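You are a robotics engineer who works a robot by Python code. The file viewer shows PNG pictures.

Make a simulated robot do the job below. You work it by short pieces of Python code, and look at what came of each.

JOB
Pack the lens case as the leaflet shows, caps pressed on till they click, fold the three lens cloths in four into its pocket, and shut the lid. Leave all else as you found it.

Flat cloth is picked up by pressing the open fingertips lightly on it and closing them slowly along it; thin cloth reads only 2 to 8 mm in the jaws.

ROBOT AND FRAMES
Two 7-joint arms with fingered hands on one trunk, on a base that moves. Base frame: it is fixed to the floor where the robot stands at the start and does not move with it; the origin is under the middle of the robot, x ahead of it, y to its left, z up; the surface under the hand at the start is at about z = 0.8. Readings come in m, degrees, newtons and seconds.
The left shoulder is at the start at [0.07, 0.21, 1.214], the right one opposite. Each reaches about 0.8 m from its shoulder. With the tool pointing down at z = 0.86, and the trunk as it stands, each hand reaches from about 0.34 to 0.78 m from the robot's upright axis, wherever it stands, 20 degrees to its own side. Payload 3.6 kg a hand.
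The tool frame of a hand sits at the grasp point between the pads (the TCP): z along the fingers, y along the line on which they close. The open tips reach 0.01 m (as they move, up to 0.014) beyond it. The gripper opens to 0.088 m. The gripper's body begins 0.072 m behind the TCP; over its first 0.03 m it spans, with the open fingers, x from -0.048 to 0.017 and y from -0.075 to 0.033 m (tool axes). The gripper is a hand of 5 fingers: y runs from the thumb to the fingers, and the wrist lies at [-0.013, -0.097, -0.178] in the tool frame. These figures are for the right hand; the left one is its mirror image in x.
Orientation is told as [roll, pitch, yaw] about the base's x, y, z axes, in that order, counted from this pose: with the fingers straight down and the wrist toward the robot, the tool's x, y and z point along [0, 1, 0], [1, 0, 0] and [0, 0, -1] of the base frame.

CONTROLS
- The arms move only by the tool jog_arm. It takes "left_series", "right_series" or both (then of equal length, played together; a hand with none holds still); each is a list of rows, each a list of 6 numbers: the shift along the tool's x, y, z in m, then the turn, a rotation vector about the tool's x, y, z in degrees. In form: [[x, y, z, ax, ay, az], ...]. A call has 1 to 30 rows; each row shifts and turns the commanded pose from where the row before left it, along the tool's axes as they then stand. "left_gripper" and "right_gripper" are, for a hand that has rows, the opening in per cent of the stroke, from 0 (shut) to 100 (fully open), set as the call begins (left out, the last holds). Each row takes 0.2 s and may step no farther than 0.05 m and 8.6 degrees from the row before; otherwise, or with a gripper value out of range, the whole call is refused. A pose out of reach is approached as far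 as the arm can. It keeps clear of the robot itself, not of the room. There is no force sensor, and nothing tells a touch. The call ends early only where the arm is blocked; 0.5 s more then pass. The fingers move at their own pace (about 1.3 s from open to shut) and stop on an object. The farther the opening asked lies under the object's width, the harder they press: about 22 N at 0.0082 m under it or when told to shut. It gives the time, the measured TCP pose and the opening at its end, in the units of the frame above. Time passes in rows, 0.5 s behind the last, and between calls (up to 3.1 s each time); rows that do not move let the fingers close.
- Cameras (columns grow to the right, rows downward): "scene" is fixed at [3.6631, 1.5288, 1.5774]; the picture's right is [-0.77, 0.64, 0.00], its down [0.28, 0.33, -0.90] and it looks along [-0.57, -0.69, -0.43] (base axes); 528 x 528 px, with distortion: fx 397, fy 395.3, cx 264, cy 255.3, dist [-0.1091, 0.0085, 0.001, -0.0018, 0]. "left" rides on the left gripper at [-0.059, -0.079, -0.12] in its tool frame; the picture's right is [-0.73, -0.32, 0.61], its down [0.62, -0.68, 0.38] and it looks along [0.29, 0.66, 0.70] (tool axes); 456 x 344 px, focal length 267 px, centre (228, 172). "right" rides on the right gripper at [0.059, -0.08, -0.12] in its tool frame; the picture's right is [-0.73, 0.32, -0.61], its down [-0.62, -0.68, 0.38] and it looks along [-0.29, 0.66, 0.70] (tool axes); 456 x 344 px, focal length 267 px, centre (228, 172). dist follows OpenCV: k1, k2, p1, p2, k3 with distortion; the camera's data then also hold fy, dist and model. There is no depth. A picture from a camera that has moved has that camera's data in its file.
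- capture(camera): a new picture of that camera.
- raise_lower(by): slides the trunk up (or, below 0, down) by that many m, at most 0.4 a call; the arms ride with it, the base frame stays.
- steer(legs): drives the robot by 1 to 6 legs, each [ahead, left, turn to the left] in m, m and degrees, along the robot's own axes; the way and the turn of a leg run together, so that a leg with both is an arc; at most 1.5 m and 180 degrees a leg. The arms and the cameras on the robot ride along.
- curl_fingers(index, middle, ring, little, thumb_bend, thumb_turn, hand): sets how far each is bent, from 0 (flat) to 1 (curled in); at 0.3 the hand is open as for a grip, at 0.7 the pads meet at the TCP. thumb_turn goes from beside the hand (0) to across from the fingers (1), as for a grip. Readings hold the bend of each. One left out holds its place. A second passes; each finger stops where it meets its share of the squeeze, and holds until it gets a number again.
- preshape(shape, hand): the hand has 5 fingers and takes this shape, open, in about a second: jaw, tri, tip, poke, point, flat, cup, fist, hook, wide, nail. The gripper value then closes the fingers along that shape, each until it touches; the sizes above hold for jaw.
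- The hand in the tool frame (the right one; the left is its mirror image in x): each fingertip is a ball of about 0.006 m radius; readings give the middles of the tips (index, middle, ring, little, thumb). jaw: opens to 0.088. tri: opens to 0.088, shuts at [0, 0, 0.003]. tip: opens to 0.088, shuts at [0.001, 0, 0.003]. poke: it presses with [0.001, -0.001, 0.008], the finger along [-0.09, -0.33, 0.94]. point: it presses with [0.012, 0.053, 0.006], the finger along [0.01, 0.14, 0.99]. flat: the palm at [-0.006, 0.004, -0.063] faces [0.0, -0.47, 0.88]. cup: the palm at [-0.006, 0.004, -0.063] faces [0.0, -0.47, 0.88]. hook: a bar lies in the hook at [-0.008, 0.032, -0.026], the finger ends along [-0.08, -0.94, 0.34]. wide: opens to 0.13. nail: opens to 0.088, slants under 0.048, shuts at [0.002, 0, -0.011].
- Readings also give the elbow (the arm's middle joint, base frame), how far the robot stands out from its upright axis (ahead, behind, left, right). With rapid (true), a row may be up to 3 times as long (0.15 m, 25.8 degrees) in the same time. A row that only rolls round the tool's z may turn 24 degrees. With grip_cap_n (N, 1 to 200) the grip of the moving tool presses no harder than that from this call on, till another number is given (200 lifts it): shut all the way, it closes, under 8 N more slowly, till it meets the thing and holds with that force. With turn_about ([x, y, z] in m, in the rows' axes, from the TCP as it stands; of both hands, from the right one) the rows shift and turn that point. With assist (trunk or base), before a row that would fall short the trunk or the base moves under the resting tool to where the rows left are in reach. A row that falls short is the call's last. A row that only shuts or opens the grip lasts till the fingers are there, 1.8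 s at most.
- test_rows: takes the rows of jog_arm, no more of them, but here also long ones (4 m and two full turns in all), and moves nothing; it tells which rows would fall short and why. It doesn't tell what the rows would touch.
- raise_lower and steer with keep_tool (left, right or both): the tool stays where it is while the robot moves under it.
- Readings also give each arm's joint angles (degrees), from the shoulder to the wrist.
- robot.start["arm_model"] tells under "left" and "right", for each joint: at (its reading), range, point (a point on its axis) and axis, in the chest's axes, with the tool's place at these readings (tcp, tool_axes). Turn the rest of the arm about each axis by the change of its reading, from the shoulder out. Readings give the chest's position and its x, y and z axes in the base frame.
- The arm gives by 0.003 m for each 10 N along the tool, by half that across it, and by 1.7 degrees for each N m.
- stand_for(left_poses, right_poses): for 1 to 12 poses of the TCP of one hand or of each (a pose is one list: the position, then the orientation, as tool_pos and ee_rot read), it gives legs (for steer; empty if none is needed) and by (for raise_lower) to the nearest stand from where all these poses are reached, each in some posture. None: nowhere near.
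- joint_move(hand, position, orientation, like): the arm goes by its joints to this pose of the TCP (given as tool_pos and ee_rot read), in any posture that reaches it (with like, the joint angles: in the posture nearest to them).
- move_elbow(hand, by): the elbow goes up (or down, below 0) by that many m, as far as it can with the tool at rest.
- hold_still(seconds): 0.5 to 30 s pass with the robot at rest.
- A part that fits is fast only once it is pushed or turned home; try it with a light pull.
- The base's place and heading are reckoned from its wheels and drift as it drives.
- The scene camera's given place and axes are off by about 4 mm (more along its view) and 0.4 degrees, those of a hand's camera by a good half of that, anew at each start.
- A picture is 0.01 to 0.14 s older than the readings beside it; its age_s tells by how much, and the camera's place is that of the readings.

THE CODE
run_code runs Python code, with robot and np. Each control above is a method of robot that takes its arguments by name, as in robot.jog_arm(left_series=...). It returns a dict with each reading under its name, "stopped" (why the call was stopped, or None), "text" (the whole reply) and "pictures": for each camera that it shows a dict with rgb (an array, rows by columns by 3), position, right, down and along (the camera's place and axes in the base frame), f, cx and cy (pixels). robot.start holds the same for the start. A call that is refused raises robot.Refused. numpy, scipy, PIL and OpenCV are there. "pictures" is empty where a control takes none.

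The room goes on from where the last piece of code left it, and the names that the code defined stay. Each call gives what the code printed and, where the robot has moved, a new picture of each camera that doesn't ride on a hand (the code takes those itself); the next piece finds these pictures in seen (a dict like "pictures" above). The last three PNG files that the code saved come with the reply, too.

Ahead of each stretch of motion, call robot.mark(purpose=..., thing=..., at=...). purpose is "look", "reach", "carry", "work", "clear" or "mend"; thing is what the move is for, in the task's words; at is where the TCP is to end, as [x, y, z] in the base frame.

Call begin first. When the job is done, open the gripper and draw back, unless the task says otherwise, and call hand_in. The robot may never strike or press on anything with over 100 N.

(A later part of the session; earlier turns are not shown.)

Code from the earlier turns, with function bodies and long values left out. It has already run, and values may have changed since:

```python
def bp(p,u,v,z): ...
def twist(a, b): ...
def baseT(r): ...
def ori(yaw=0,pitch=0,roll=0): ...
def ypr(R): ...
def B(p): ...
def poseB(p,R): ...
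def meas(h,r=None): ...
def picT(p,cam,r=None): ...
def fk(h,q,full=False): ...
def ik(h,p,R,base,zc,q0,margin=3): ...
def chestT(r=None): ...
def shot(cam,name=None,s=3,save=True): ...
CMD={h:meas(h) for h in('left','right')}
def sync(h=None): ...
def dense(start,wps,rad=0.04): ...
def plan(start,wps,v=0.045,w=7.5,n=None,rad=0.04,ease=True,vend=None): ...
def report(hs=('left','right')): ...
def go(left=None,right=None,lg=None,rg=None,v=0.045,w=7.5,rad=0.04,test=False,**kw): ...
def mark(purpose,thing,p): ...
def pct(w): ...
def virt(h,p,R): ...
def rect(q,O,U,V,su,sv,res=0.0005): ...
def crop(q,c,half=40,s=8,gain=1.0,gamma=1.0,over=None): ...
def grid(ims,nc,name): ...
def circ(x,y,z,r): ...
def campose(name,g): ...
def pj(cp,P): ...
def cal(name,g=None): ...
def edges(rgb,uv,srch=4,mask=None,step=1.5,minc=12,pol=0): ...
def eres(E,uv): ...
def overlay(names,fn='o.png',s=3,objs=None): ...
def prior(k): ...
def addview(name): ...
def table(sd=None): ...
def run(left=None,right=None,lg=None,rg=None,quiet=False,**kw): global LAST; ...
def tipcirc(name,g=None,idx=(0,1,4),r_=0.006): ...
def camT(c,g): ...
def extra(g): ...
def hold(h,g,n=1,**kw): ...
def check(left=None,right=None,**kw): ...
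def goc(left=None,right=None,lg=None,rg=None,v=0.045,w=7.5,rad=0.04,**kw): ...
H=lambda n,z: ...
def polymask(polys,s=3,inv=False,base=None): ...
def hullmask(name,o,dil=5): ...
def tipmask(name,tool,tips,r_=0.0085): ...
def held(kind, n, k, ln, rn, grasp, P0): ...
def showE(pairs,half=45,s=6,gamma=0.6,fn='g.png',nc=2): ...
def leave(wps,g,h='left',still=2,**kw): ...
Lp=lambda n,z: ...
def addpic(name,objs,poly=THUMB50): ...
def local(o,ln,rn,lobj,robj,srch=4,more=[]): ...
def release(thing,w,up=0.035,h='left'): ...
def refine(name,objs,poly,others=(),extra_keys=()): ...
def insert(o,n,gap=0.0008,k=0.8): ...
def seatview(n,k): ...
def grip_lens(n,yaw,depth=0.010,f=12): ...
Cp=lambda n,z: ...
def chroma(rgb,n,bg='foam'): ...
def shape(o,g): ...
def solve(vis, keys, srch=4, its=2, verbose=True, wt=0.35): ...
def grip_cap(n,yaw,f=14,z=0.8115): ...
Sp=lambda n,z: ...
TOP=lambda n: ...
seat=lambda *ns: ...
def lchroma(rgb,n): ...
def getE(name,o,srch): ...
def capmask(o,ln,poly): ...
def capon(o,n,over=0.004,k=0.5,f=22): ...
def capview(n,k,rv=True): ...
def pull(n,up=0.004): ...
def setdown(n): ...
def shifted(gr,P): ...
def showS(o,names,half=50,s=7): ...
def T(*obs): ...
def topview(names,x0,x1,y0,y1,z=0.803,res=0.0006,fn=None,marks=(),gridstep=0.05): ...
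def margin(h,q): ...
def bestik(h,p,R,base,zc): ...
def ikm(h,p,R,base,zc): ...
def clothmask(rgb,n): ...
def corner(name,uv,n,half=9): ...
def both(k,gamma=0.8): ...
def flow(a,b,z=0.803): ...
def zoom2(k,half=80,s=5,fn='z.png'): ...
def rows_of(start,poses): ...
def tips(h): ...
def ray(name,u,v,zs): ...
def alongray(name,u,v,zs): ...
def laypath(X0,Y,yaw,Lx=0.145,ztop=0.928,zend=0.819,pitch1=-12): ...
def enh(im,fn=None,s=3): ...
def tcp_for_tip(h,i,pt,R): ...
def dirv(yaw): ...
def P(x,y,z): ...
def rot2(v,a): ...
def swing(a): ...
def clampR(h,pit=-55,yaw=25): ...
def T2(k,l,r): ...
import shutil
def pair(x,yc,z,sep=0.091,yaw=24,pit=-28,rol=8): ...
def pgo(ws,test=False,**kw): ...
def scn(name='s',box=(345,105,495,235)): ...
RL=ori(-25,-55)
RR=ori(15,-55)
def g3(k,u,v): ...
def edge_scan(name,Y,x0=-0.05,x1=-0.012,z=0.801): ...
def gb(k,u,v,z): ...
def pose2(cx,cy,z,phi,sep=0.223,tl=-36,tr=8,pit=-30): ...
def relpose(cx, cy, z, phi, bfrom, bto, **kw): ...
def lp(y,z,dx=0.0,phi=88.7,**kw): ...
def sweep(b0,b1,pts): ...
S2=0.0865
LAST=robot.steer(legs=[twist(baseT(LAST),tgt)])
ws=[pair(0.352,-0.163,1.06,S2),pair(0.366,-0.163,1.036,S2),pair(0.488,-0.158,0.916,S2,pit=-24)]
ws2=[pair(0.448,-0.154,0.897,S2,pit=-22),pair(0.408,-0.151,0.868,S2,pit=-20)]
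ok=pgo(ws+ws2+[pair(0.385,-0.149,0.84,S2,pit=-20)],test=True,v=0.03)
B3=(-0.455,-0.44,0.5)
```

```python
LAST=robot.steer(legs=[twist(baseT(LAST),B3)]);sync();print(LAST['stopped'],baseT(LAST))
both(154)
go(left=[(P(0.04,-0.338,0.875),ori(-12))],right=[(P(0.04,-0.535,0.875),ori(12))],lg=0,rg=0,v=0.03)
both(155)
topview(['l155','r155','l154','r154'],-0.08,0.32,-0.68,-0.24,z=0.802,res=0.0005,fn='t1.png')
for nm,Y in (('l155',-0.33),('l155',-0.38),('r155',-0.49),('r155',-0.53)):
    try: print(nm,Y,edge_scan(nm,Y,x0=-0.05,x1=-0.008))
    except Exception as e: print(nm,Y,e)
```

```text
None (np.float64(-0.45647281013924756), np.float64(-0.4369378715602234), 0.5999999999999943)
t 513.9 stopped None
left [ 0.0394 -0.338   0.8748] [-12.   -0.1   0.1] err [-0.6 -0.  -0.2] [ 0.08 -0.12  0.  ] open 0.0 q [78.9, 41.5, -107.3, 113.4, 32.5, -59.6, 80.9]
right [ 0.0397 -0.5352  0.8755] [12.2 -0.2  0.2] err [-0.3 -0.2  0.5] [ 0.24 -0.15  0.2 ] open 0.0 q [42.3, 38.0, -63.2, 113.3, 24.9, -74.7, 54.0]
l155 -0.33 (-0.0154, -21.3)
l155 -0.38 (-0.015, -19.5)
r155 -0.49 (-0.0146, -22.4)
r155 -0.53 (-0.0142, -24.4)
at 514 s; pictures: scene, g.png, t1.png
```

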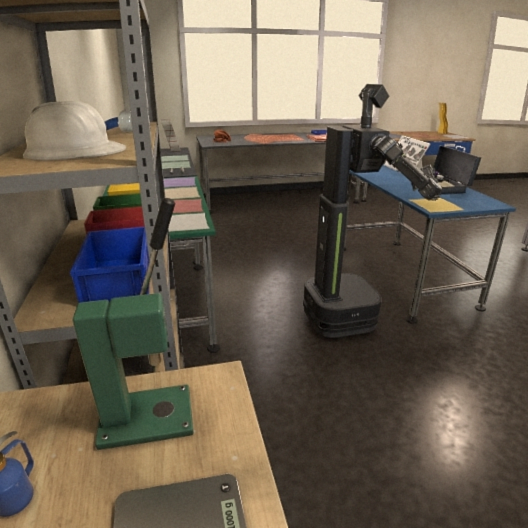

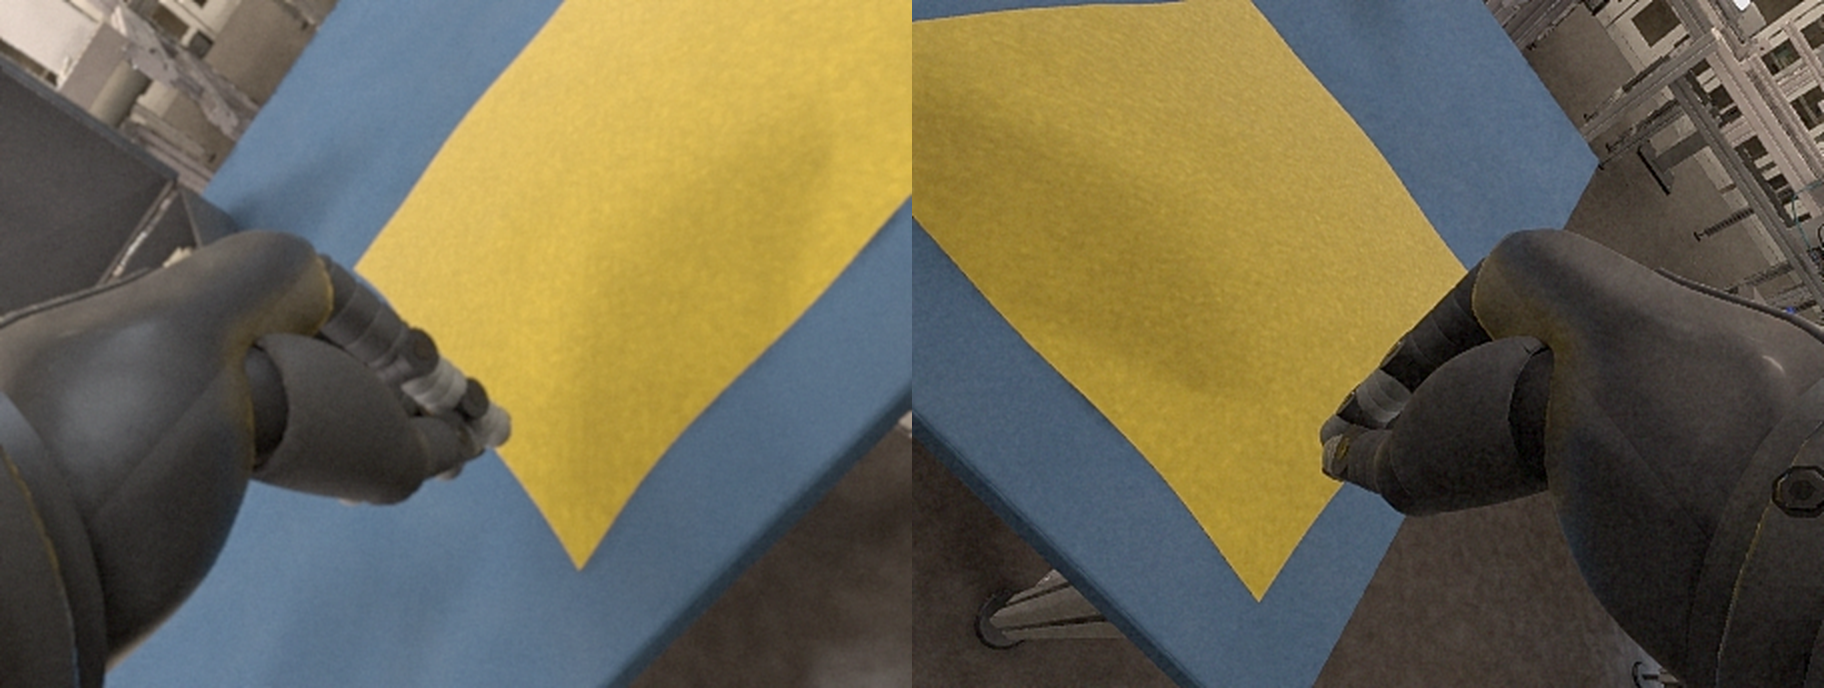

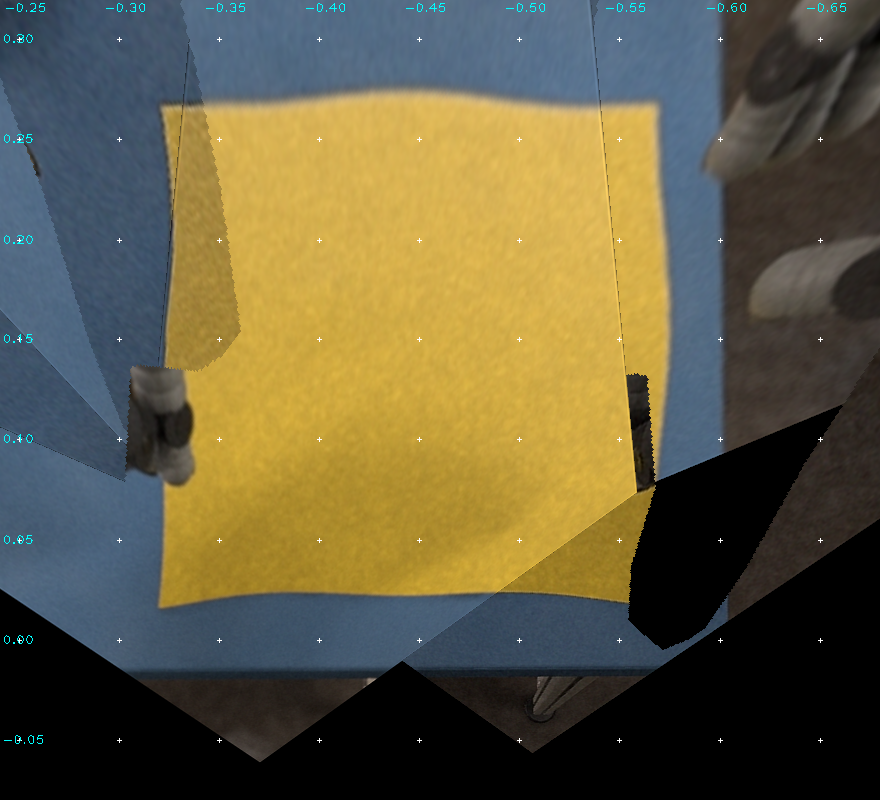

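```python
print(gb(155,581,571,0.802),gb(155,1259,601,0.802))
mark('reach','yellow cloth',P(0.06,-0.542,0.809))
go(left=[(P(0.06,-0.346,0.83),ori(-12)),(P(0.06,-0.346,0.8090),ori(-12))],right=[(P(0.06,-0.542,0.83),ori(12)),(P(0.06,-0.542,0.8090),ori(12))],v=0.018,rad=0.01)
mark('work','yellow cloth',P(0.001,-0.542,0.809))
go(left=[(P(0.002,-0.346,0.8090),ori(-12))],right=[(P(0.001,-0.542,0.8090),ori(12))],v=0.013)
both(156)
```

```text
[ 0.0152 -0.3196  0.802 ] [ 0.0176 -0.5684  0.802 ]
t 516.1 stopped None
left [ 0.06   -0.3465  0.8101] [-12.   -0.1   0.1] err [ 0.  -0.5  1.1] [ 0.08 -0.12  0.  ] open 0.0 q [72.4, 35.2, -109.3, 100.5, 26.9, -52.4, 82.8]
right [ 0.0606 -0.5422  0.8104] [12.3 -0.2  0.1] err [ 0.6 -0.2  1.4] [ 0.14 -0.17  0.3 ] open 0.0 q [38.8, 35.4, -65.0, 101.1, 20.9, -63.4, 51.9]
t 517.9 stopped None
left [ 0.003  -0.3461  0.8104] [-12.   -0.3   0.2] err [ 1.  -0.1  1.4] [ 0.13 -0.34  0.  ] open 0.0 q [69.9, 39.2, -110.7, 112.3, 19.4, -59.8, 89.1]
right [ 0.0024 -0.542   0.8113] [12.3 -0.4  0.2] err [1.4 0.  2.3] [ 0.28 -0.35  0.3 ] open 0.0 q [33.5, 40.1, -66.7, 113.1, 14.9, -67.8, 58.4]
at 518 s; pictures: scene, g.png
```

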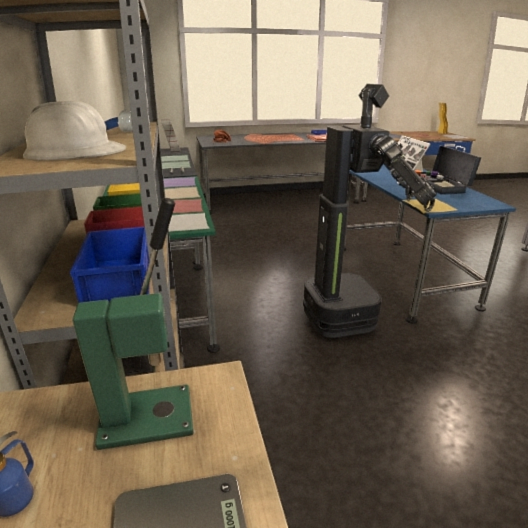

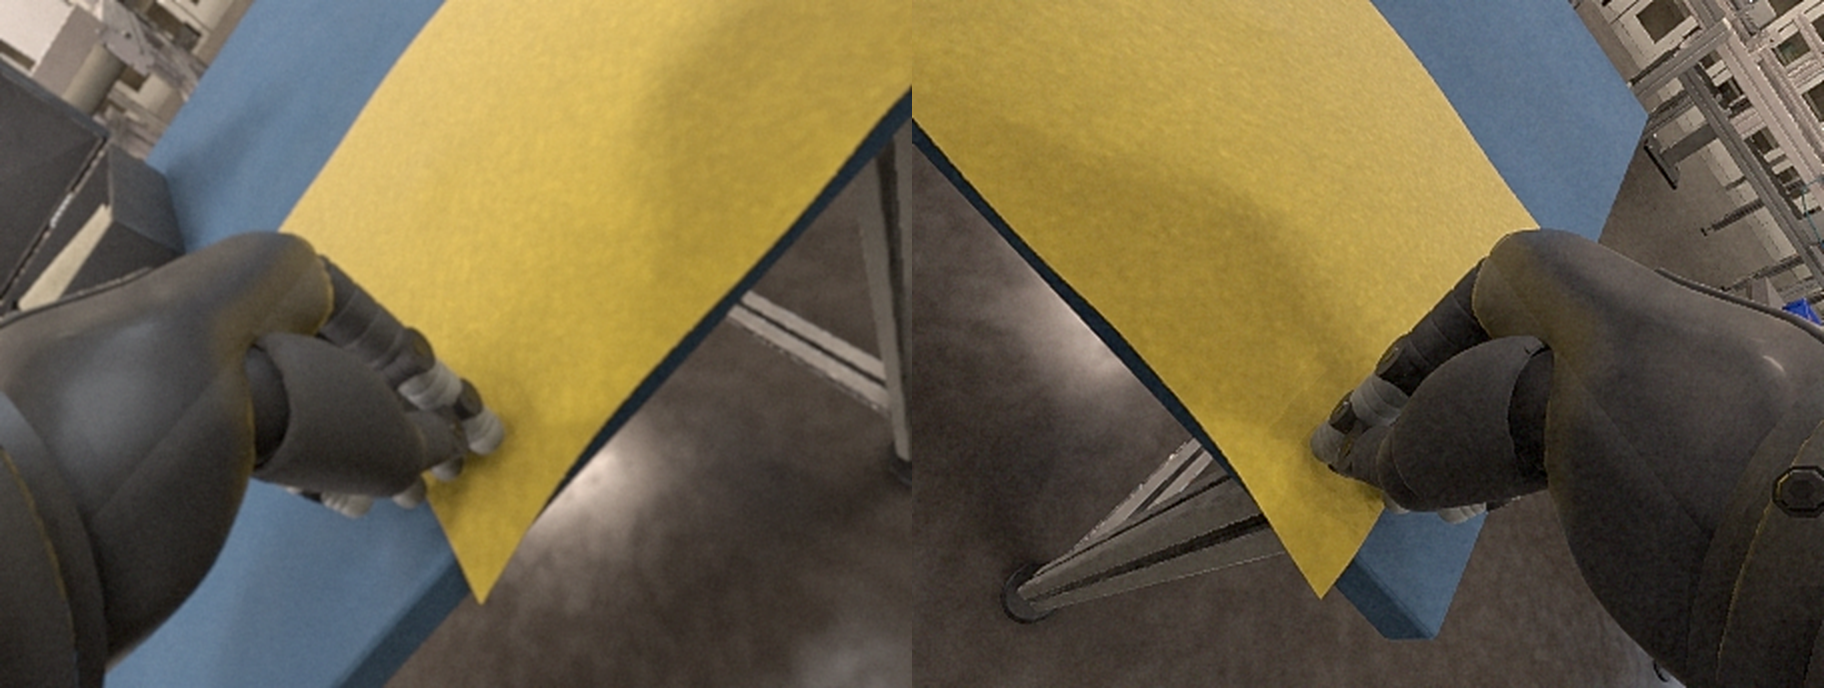

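```python
print(gb(156,482,604,0.799),gb(156,1322,599,0.799))
go(left=[(P(-0.009,-0.346,0.8090),ori(-12))],right=[(P(-0.0095,-0.542,0.8092),ori(12))],v=0.006)
both(157); shutil.copy('g.png','g0.png')
print(gb(157,482,604,0.799),gb(157,1322,599,0.799))
```

```text
[-0.0313 -0.3191  0.799 ] [-0.0289 -0.5673  0.799 ]
t 521.0 stopped None
left [-0.0084 -0.3462  0.8104] [-12.1  -0.3   0.3] err [ 0.6 -0.2  1.4] [ 0.23 -0.36 -0.1 ] open 0.0 q [69.2, 39.8, -110.8, 114.4, 18.1, -61.5, 89.9]
right [-0.0085 -0.542   0.8113] [12.3 -0.4  0.1] err [1.  0.  2.1] [ 0.18 -0.37  0.3 ] open 0.0 q [32.4, 40.8, -66.8, 115.2, 13.7, -68.7, 59.2]
[-0.0426 -0.3191  0.799 ] [-0.0399 -0.5672  0.799 ]
at 521 s; pictures: scene, g.png, g0.png
```

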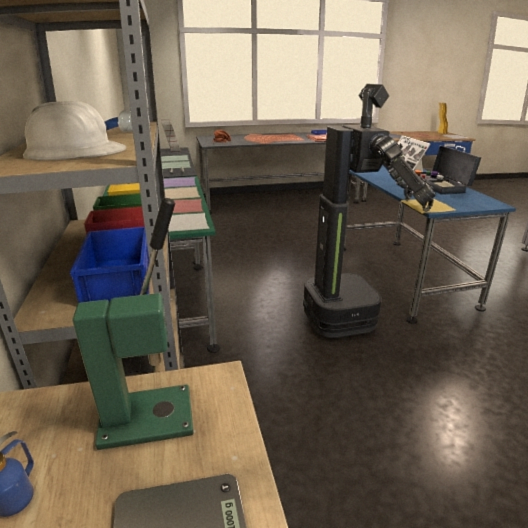

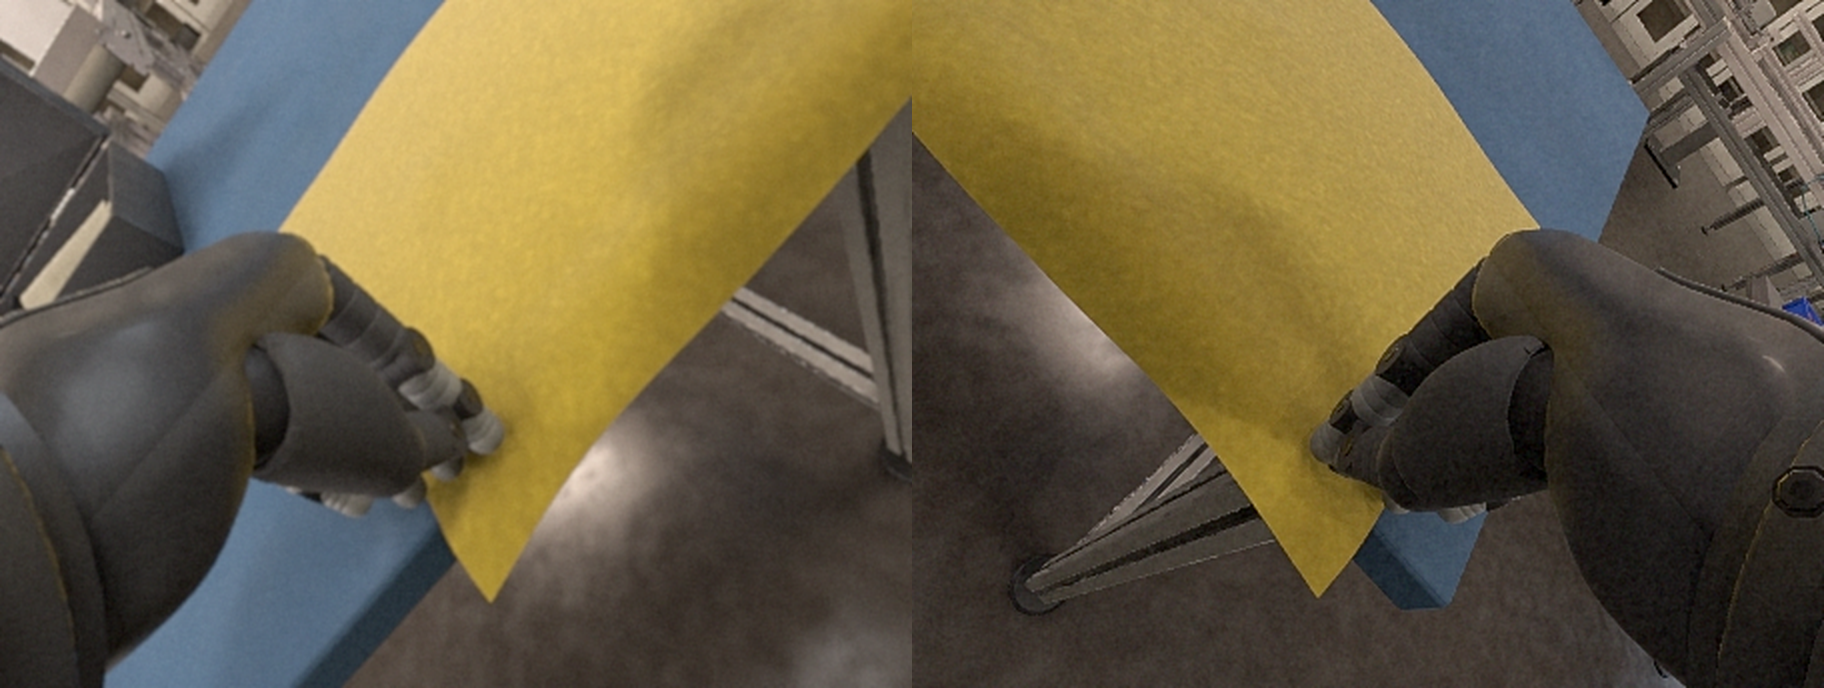

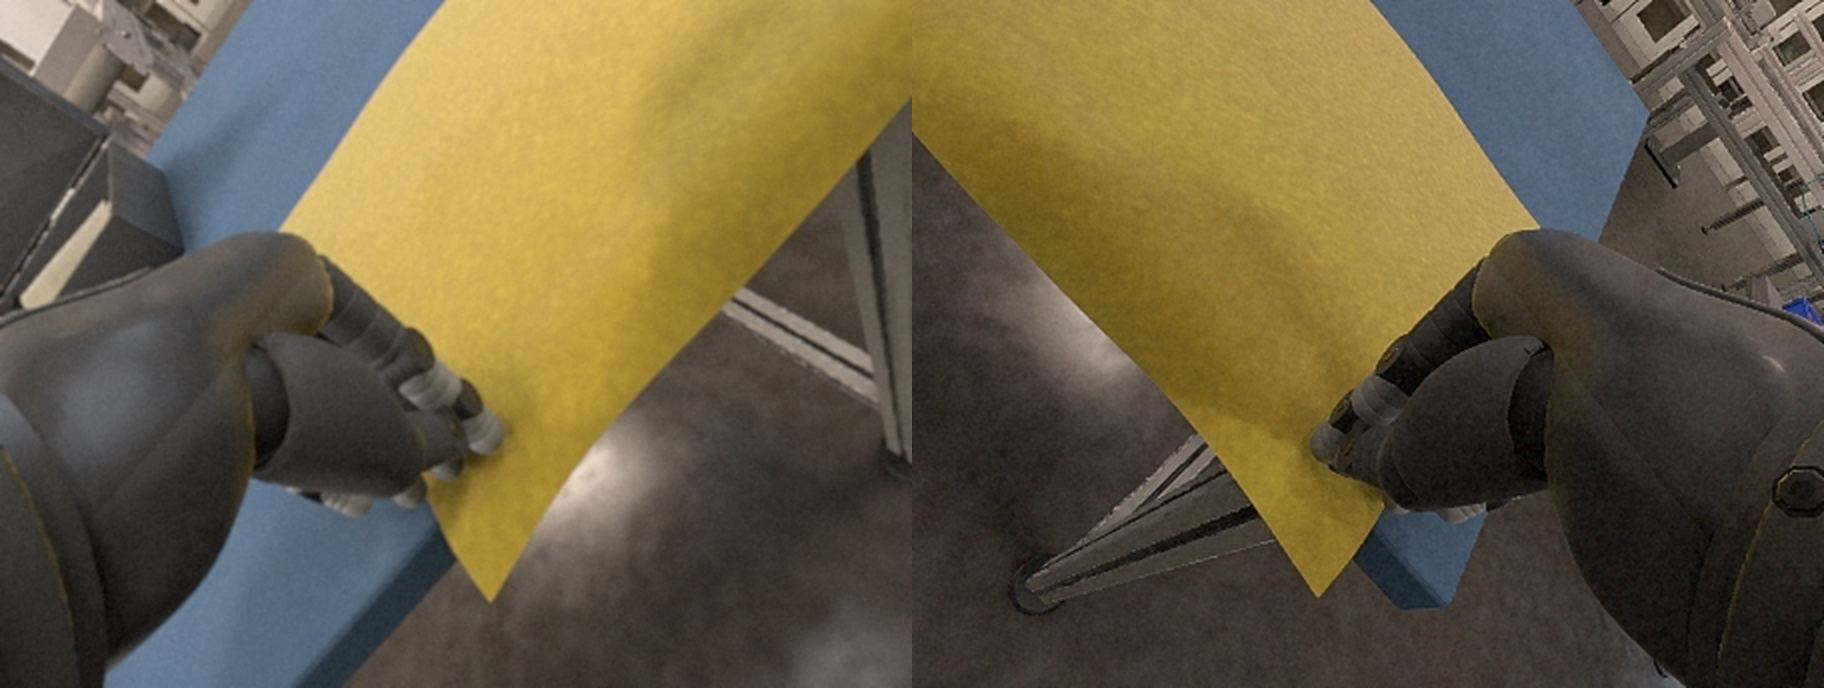

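```python
Lw=[(P(-0.008,-0.344,0.84),ori(-12,-3)),(P(-0.068,-0.316,0.848),ori(-25,-42)),(P(-0.068,-0.316,0.804),RL)]
Rw=[(P(-0.009,-0.544,0.84),ori(13,-3)),(P(-0.068,-0.565,0.848),ori(15,-42)),(P(-0.068,-0.565,0.804),RR)]
ok=check(left=Lw,right=Rw,v=0.04);print(ok)
if ok:
    mark('reach','yellow cloth',P(-0.021,-0.553,0.81))
    go(left=Lw,right=Rw,lg=pct(0.046),rg=pct(0.046),v=0.04,rad=0.02)
    both(158)
```

```text
True
t 525.9 stopped None
left [-0.0689 -0.3164  0.804 ] [-25.2 -55.    0.3] err [-0.9 -0.4  0. ] [ 0.16 -0.07  0.05] open 0.0449 q [37.7, 49.9, -112.7, 104.6, -84.2, -71.1, 133.4]
right [-0.0681 -0.5649  0.8042] [ 14.9 -55.    0. ] err [-0.1  0.1  0.2] [ 0.  -0.  -0.1] open 0.045 q [0.8, 45.5, -67.4, 105.8, -93.2, -56.3, 123.4]
at 526 s; pictures: scene, g.png
```

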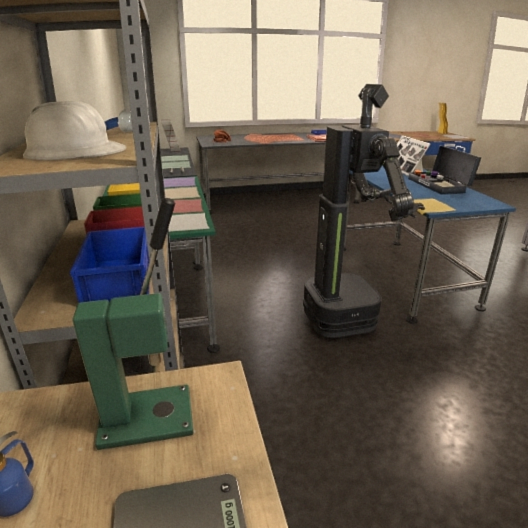

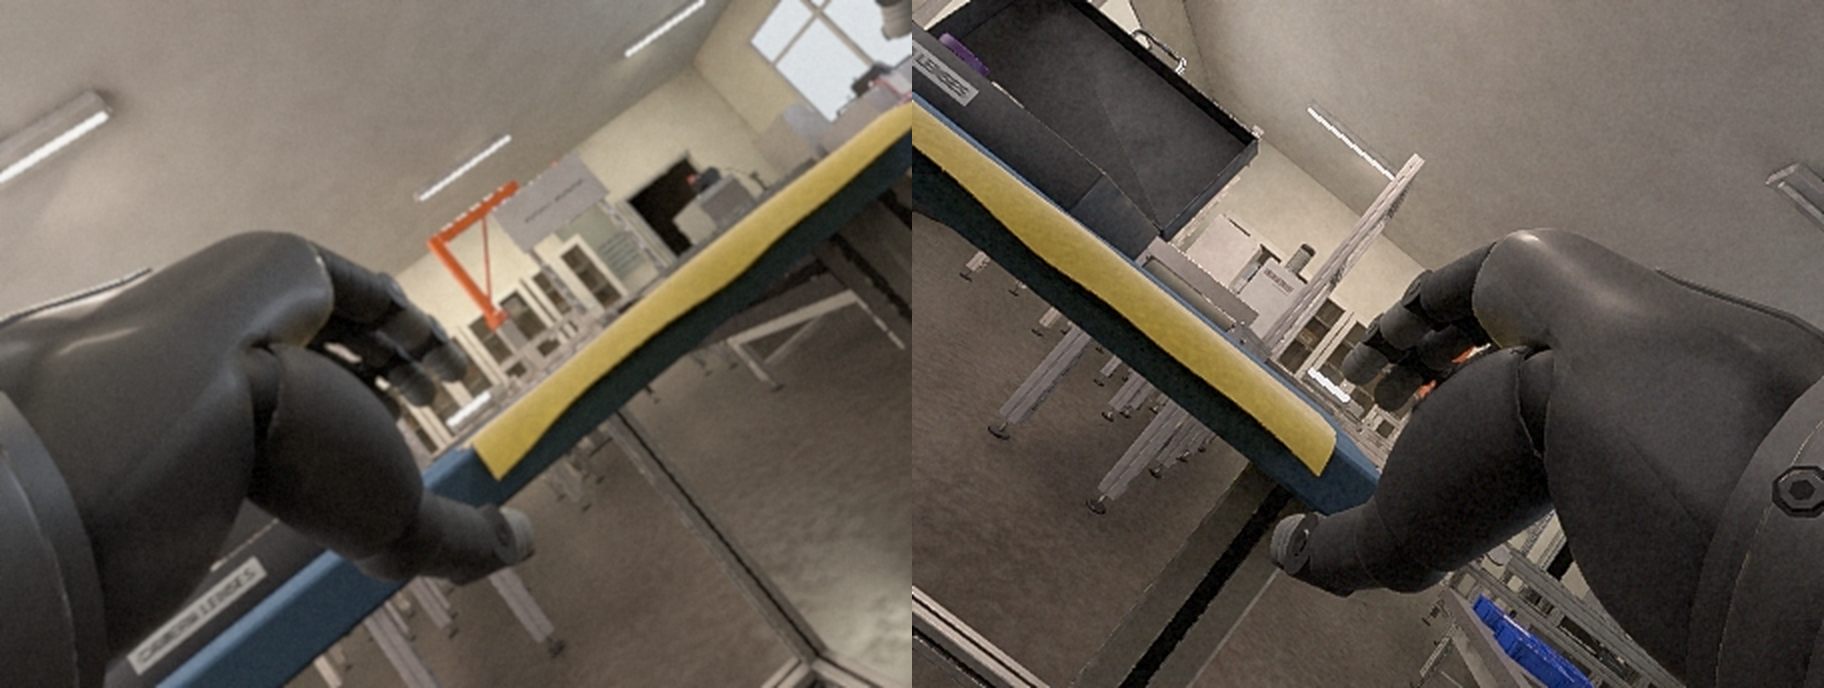

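```python
print(T(g3(157,491,603),g3(158,499,480)),T(g3(157,1319,598),g3(158,1319,476)))
for nm,Y in (('l157',-0.305),('l157',-0.29),('r157',-0.58)):
    try: print(nm,Y,edge_scan(nm,Y,x0=-0.04,x1=-0.004))
    except Exception as e: print(nm,Y,e)
```

```text
(array([-0.0389, -0.3174,  0.7861]), np.float64(3.4)) (array([-0.036 , -0.5694,  0.7889]), np.float64(1.7))
l157 -0.305 (-0.0174, -17.5)
l157 -0.29 (-0.0174, -19.1)
r157 -0.58 (-0.0154, -17.2)
at 526 s; pictures: none, as the robot has not moved
```

```python
go(left=[(P(-0.05,-0.323,0.799),RL),(P(-0.0222,-0.333,0.799),RL)],right=[(P(-0.05,-0.561,0.80),RR),(P(-0.0208,-0.554,0.80),RR)],v=0.014,rad=0.006)
zs=(0.803,0.806,0.808,0.8095,0.8105,0.8105)
run(left=[(P(-0.0222,-0.333,z),RL) for z in zs],right=[(P(-0.0208,-0.554,z),RR) for z in zs],lg=0,rg=0,grip_cap_n=14)
tips('left');tips('right')
both(159)
```

```text
t 527.2 stopped None
left [-0.0229 -0.3328  0.7991] [-25.1 -54.9   0.3] err [-0.7  0.2  0.1] [0.2  0.02 0.15] open 0.0449 q [37.5, 45.9, -105.9, 98.8, -82.0, -64.6, 134.7]
right [-0.0209 -0.5542  0.8001] [ 14.8 -54.9   0. ] err [-0.1 -0.2  0.1] [-0.03  0.1  -0.2 ] open 0.045 q [6.0, 41.2, -65.6, 100.3, -90.4, -51.5, 123.6]
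t 529.0 stopped None
left [-0.0227 -0.3335  0.8102] [-25.2 -54.9   0.4] err [-0.5 -0.5 -0.3] [ 0.25 -0.01  0.13] open 0.0 q [38.0, 47.1, -105.4, 101.4, -81.1, -64.0, 133.0]
right [-0.0215 -0.5543  0.8104] [ 14.8 -54.9   0.1] err [-0.7 -0.3 -0.1] [ 0.03  0.11 -0.12] open 0.0001 q [5.7, 42.1, -64.9, 102.8, -88.8, -51.1, 121.5]
left tips y [ 5.2  3.2  4.2  6.1 -8. ] z [  3.9   5.    0.2 -10.    3.8] thumb x 0.2 dist idx/mid/ring [14.1 14.7 25.7]
right tips y [ 7.8  4.   4.8  8.4 -7.9] z [  2.8   3.4   0.7 -10.5   2.4] thumb x -0.4 dist idx/mid/ring [16.8 15.  26.1]
at 529 s; pictures: scene, g.png
```

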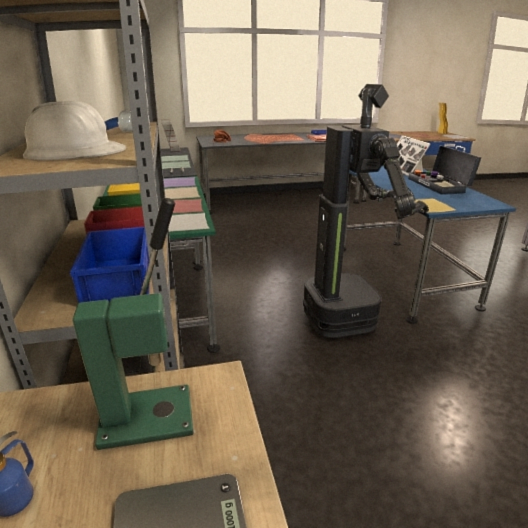

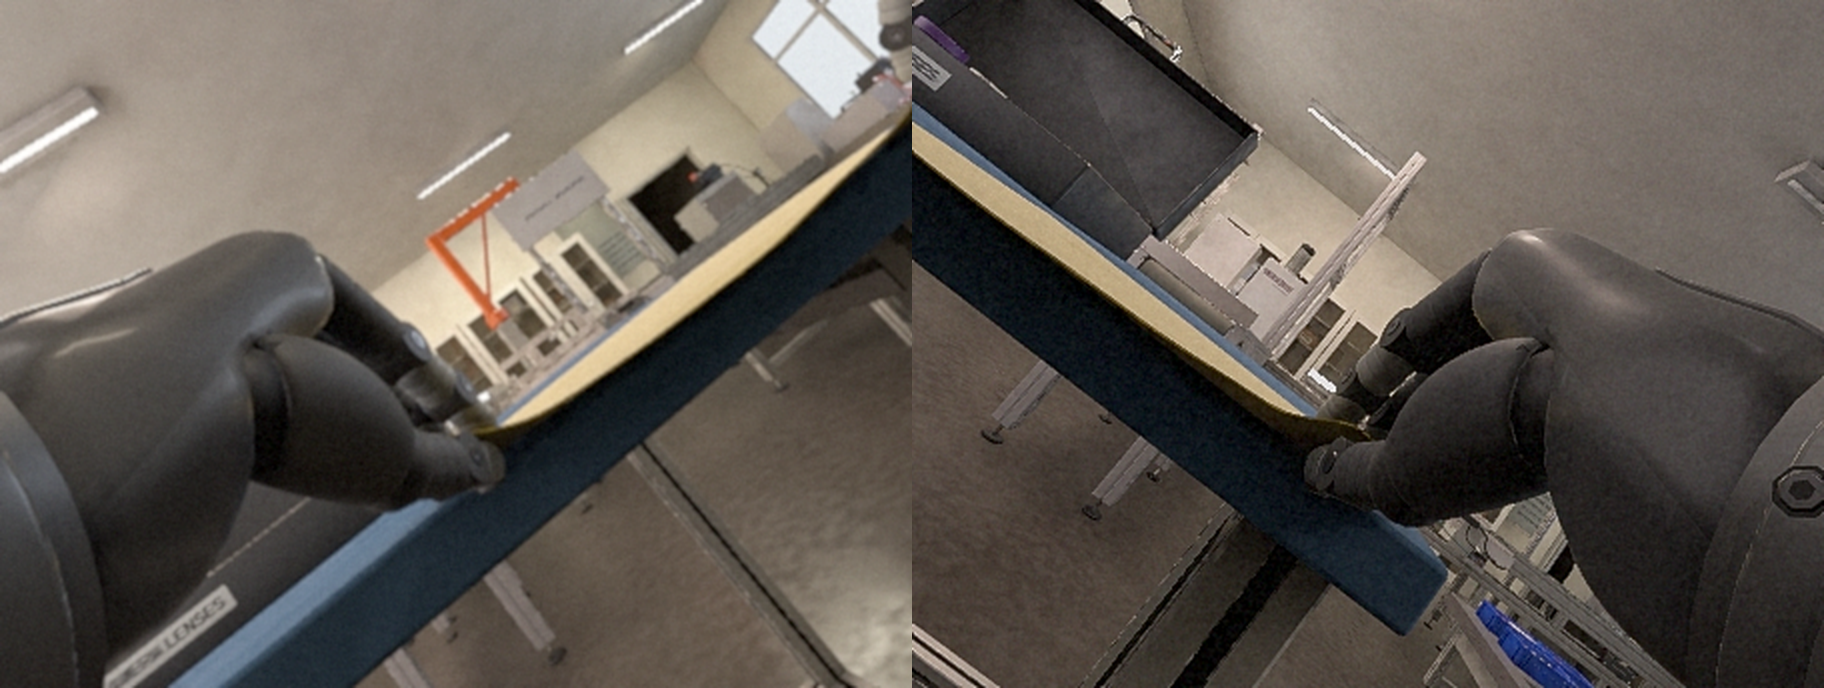

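```python
SEP=0.219
BL=(-0.24,-0.29,60.0); bn=baseT(LAST); Ya=0.155; CX=0.086
layA=[(CX,Ya-0.02,1.075),(CX,Ya-0.005,1.03),(CX,Ya+0.123,0.905),(CX,Ya+0.06,0.87),(CX,Ya+0.012,0.828)]
rel=[relpose(x,y,z,90,BL,bn,sep=SEP) for x,y,z in layA]
up=[pose2(-0.018,-0.4435,0.84,0.4,0.2205,-25.4,14.6,-55),pose2(0.04,-0.445,0.95,2,0.2195,-28,12,-44),pose2(0.072,-0.455,1.04,10,SEP,-32,10,-34),rel[0]]
ok=pgo(up+rel[1:],test=True,v=0.045);print(ok)
print(sweep(bn,(BL[0],BL[1],61.2),[rel[0][0][0],rel[0][1][0]]).reshape(-1,6))
if ok:
    mark('carry','yellow cloth',up[-1][1][0])
    pgo(up,v=0.025)
    tips('left');tips('right')
    both(160);scn()
```

```text
True
[[-0.429 -0.434  0.041 -0.354  0.172 -0.529]
 [-0.382 -0.421  0.065 -0.253  0.226 -0.401]
 [-0.338 -0.399  0.069 -0.15   0.256 -0.264]
 [-0.298 -0.369  0.054 -0.047  0.259 -0.124]
 [-0.265 -0.332  0.02   0.05   0.236  0.013]
 [-0.24  -0.29  -0.032  0.139  0.187  0.144]]
t 533.8 stopped None
left [ 0.0205 -0.4077  1.0754] [ -5.1 -30.2  -0.2] err [ 1.  -0.7  0.4] [-0.19 -0.18  0.2 ] open 0.0 q [124.3, 19.2, -128.7, 135.8, 29.6, -80.8, 129.6]
right [ 0.1303 -0.5955  1.0764] [ 38.6 -30.1   0.1] err [-0.7 -0.   1.4] [ 0.13 -0.02  0.05] open 0.0 q [71.1, 60.8, -71.7, 109.3, 65.6, -28.5, 17.7]
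left tips y [ 4.8 -0.4 -1.7 -0.3  2.4] z [ 4.4  4.   0.4 -9.6  1.6] thumb x 0.7 dist idx/mid/ring [ 8.2 10.7 22.7]
right tips y [ 1.4  3.  -0.5 -0.1 -4.2] z [  3.    6.7  -0.1 -11.3   3.7] thumb x 1.5 dist idx/mid/ring [10.5 10.3 25.7]
at 535 s; pictures: scene, g.png, s.png
```

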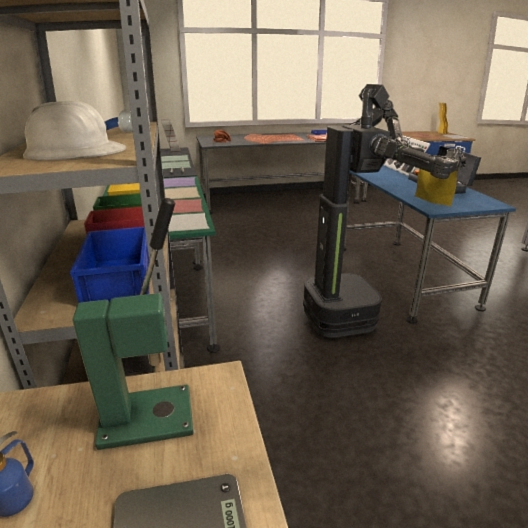

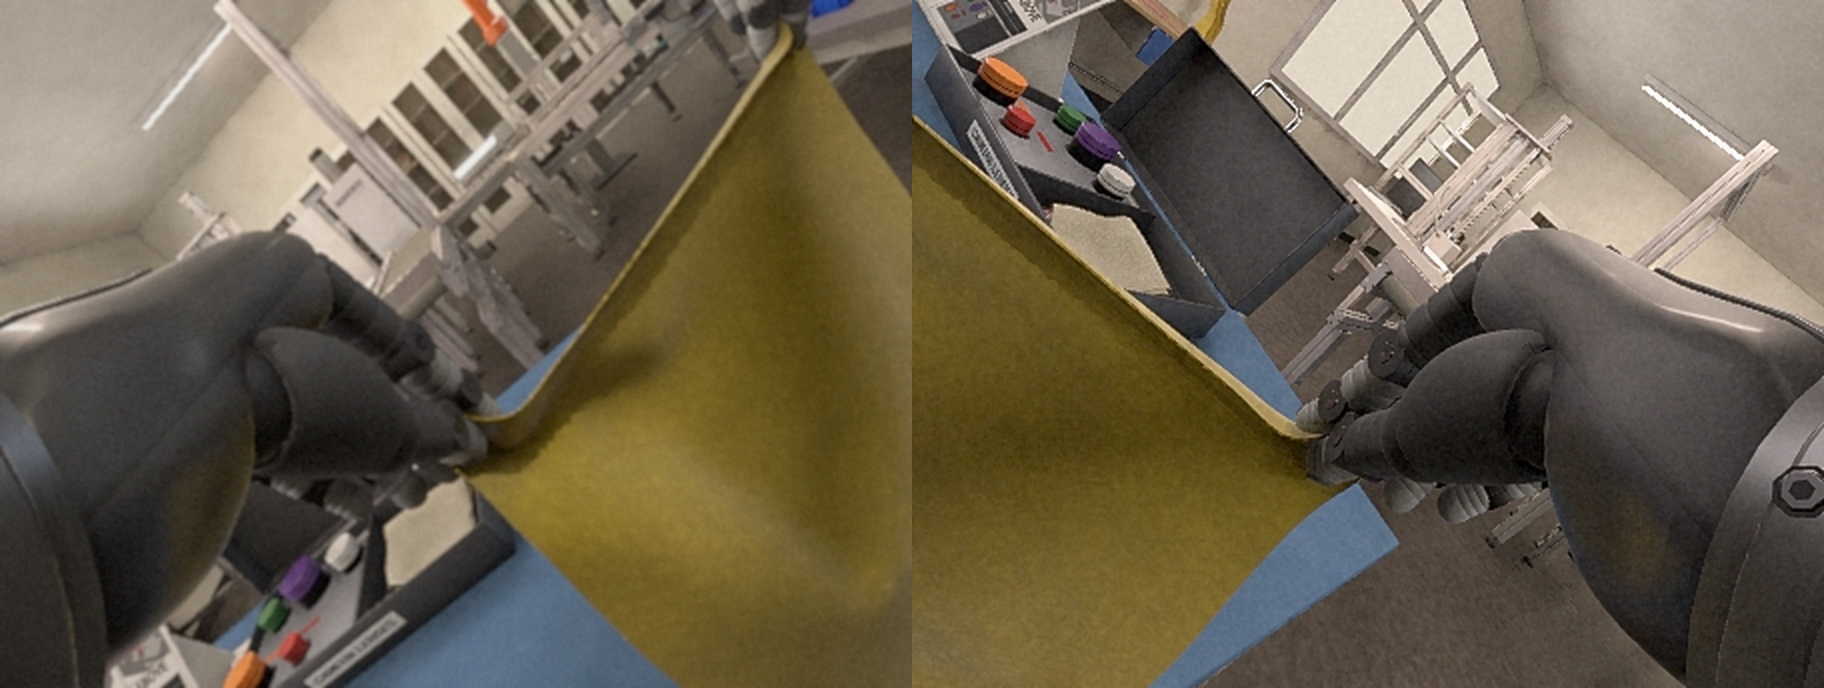

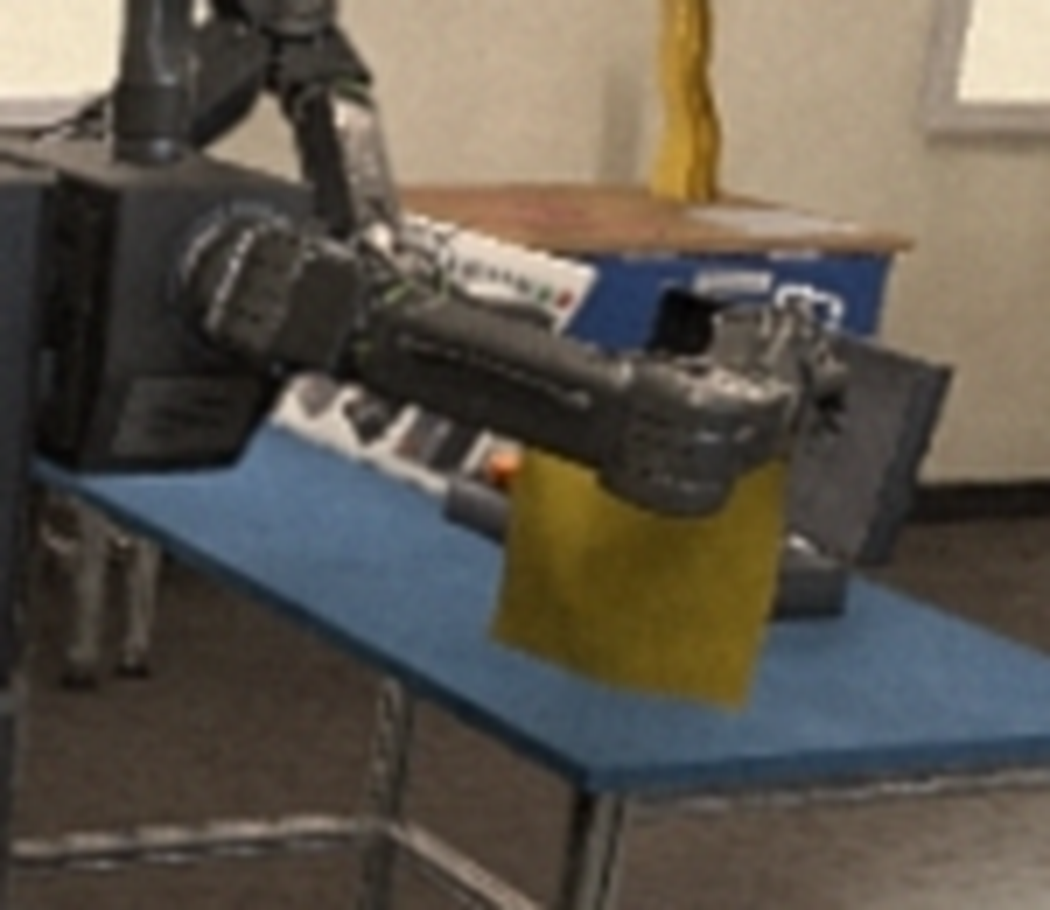

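```python
mark('carry','yellow cloth',P(0.195,Ya-0.02,1.075))
LAST=robot.steer(legs=[twist(baseT(LAST),(BL[0],BL[1],61.2))]);sync();print(LAST['stopped'],baseT(LAST));report()
tips('left');tips('right')
both(161)
E=[(Y,edge_scan('l161',Y,x0=-0.05,x1=0.025)) for Y in (0.3,0.35,0.4,0.5,0.6)];print(E)
```

```text
None (np.float64(-0.23340124155486253), np.float64(-0.29257539274629474), 61.39999999999998)
t 538.4 stopped None
left [-0.0309  0.1451  1.0743] [ 55.8 -30.   -0.2] err [0. 0. 0.] [0. 0. 0.] open 0.0 q [124.1, 19.4, -128.5, 135.9, 29.5, -80.6, 129.4]
right [0.1874 0.1513 1.0753] [ 99.6 -30.    0.2] err [0. 0. 0.] [0. 0. 0.] open 0.0 q [70.9, 60.8, -71.7, 109.3, 65.5, -28.5, 17.7]
left tips y [ 4.8 -2.1 -1.7 -0.3  2.2] z [ 4.4  3.9  0.4 -9.6  2.7] thumb x 0.0 dist idx/mid/ring [ 7.3 10.6 23.4]
right tips y [ 1.2  3.  -0.5 -0.1 -4.3] z [  3.2   6.7  -0.1 -11.3   4.5] thumb x -0.8 dist idx/mid/ring [11.7  8.9 23.6]
[(0.3, (-0.0076, -1.1)), (0.35, (-0.044, -2.1)), (0.4, (-0.0076, -10.3)), (0.5, (-0.0064, -17.9)), (0.6, (-0.0056, -18.2))]
at 539 s; pictures: scene, g.png
```

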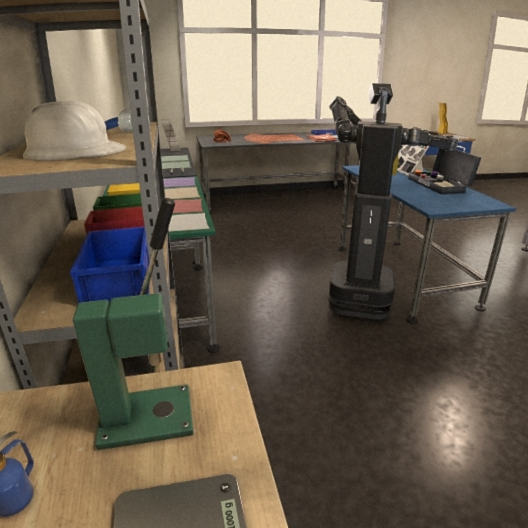

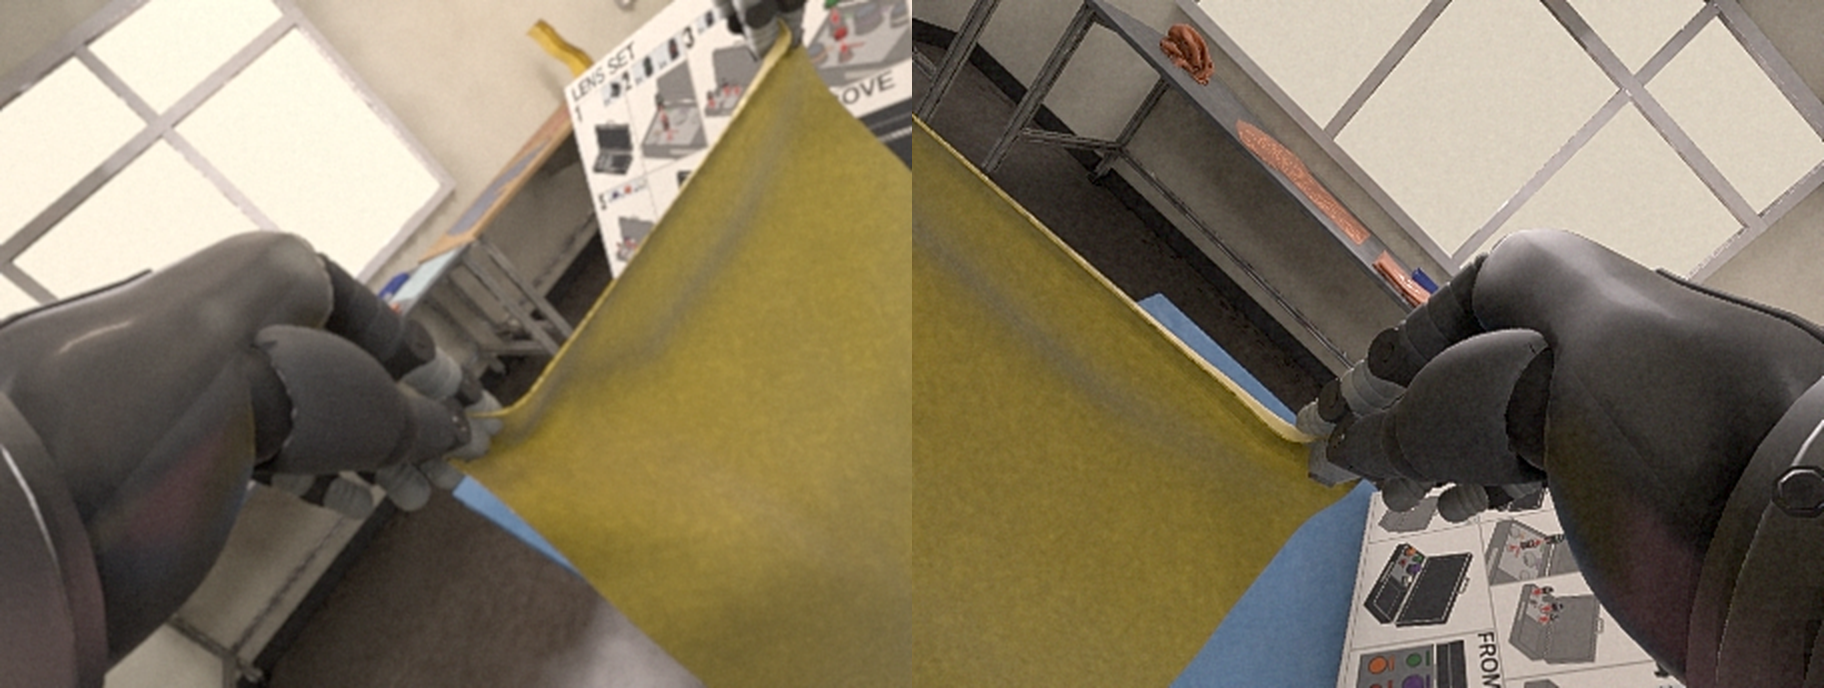

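```python
c=cal('l161');print(c['position'])
for u,v in ((490,495),(560,553),(620,612),(695,680)):
    p0=c['position'];d=bp(c,u/2,v/2,0.8)-p0
    print([np.round(p0+d*(Y-p0[1])/d[1],3) for Y in (0.156,0.171)])
print(gb(161,454,494,0.801),gb(161,1159,293,0.801),'before',gb(140,432,514,0.801),gb(140,1144,268,0.801))
```

```text
[-0.0542  0.0002  1.1381]
[array([-0.035,  0.156,  1.05 ]), array([-0.034,  0.171,  1.041])]
[array([-0.034,  0.156,  1.015]), array([-0.032,  0.171,  1.003])]
[array([-0.036,  0.156,  0.98 ]), array([-0.034,  0.171,  0.964])]
[array([-0.036,  0.156,  0.931]), array([-0.034,  0.171,  0.911])]
[-0.0038  0.6754  0.801 ] [-0.0025  0.6795  0.801 ] before [0.0016 0.6599 0.801 ] [0.0036 0.6664 0.801 ]
at 539 s; pictures: none, as the robot has not moved
```

```python
def lp(y,z,dx=0.0,phi=89.4,**kw):
    kw.setdefault('sep',SEP)
    return pose2(0.0805+0.01*(y-0.15)+dx,y,z,phi,**kw)
w1=[lp(0.134,1.052),lp(0.146,1.034),lp(0.268,0.912)]
w2=[lp(0.228,0.888),lp(0.185,0.853)]
ok=pgo(w1+w2+[lp(0.16,0.828)],test=True,v=0.03);print(ok)
if ok:
    mark('work','yellow cloth',lp(0.16,0.828)[1][0])
    pgo(w1+w2,v=0.017,rad=0.01)
    tips('left');tips('right')
    both(162)
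    topview(['l162','r162'],-0.08,0.28,0.04,0.36,z=0.802,res=0.0005,fn='t1.png')
```

```text
True
t 545.3 stopped None
left [-0.0281  0.1861  0.8533] [ 53.7 -30.   -0.2] err [ 0.5 -0.   0.3] [-0.1  -0.14  0.2 ] open 0.0 q [70.4, 29.5, -117.8, 109.4, -13.5, -75.0, 113.7]
right [0.1896 0.1837 0.8528] [ 97.5 -29.8  -0.2] err [-0.7 -0.2 -0.2] [-0.18 -0.2   0.  ] open 0.0 q [46.0, 43.9, -70.3, 83.0, 47.7, -7.6, 13.4]
left tips y [ 4.8 -1.1 -1.7 -0.3  2.2] z [ 4.4  3.2  0.4 -9.6  2.7] thumb x 0.0 dist idx/mid/ring [ 7.3 10.4 23.4]
right tips y [ 1.2  3.  -0.5 -0.1 -4.3] z [  3.2   6.7  -0.1 -11.3   4.5] thumb x -0.8 dist idx/mid/ring [11.7  8.9 23.6]
at 545 s; pictures: scene, g.png, t1.png
```

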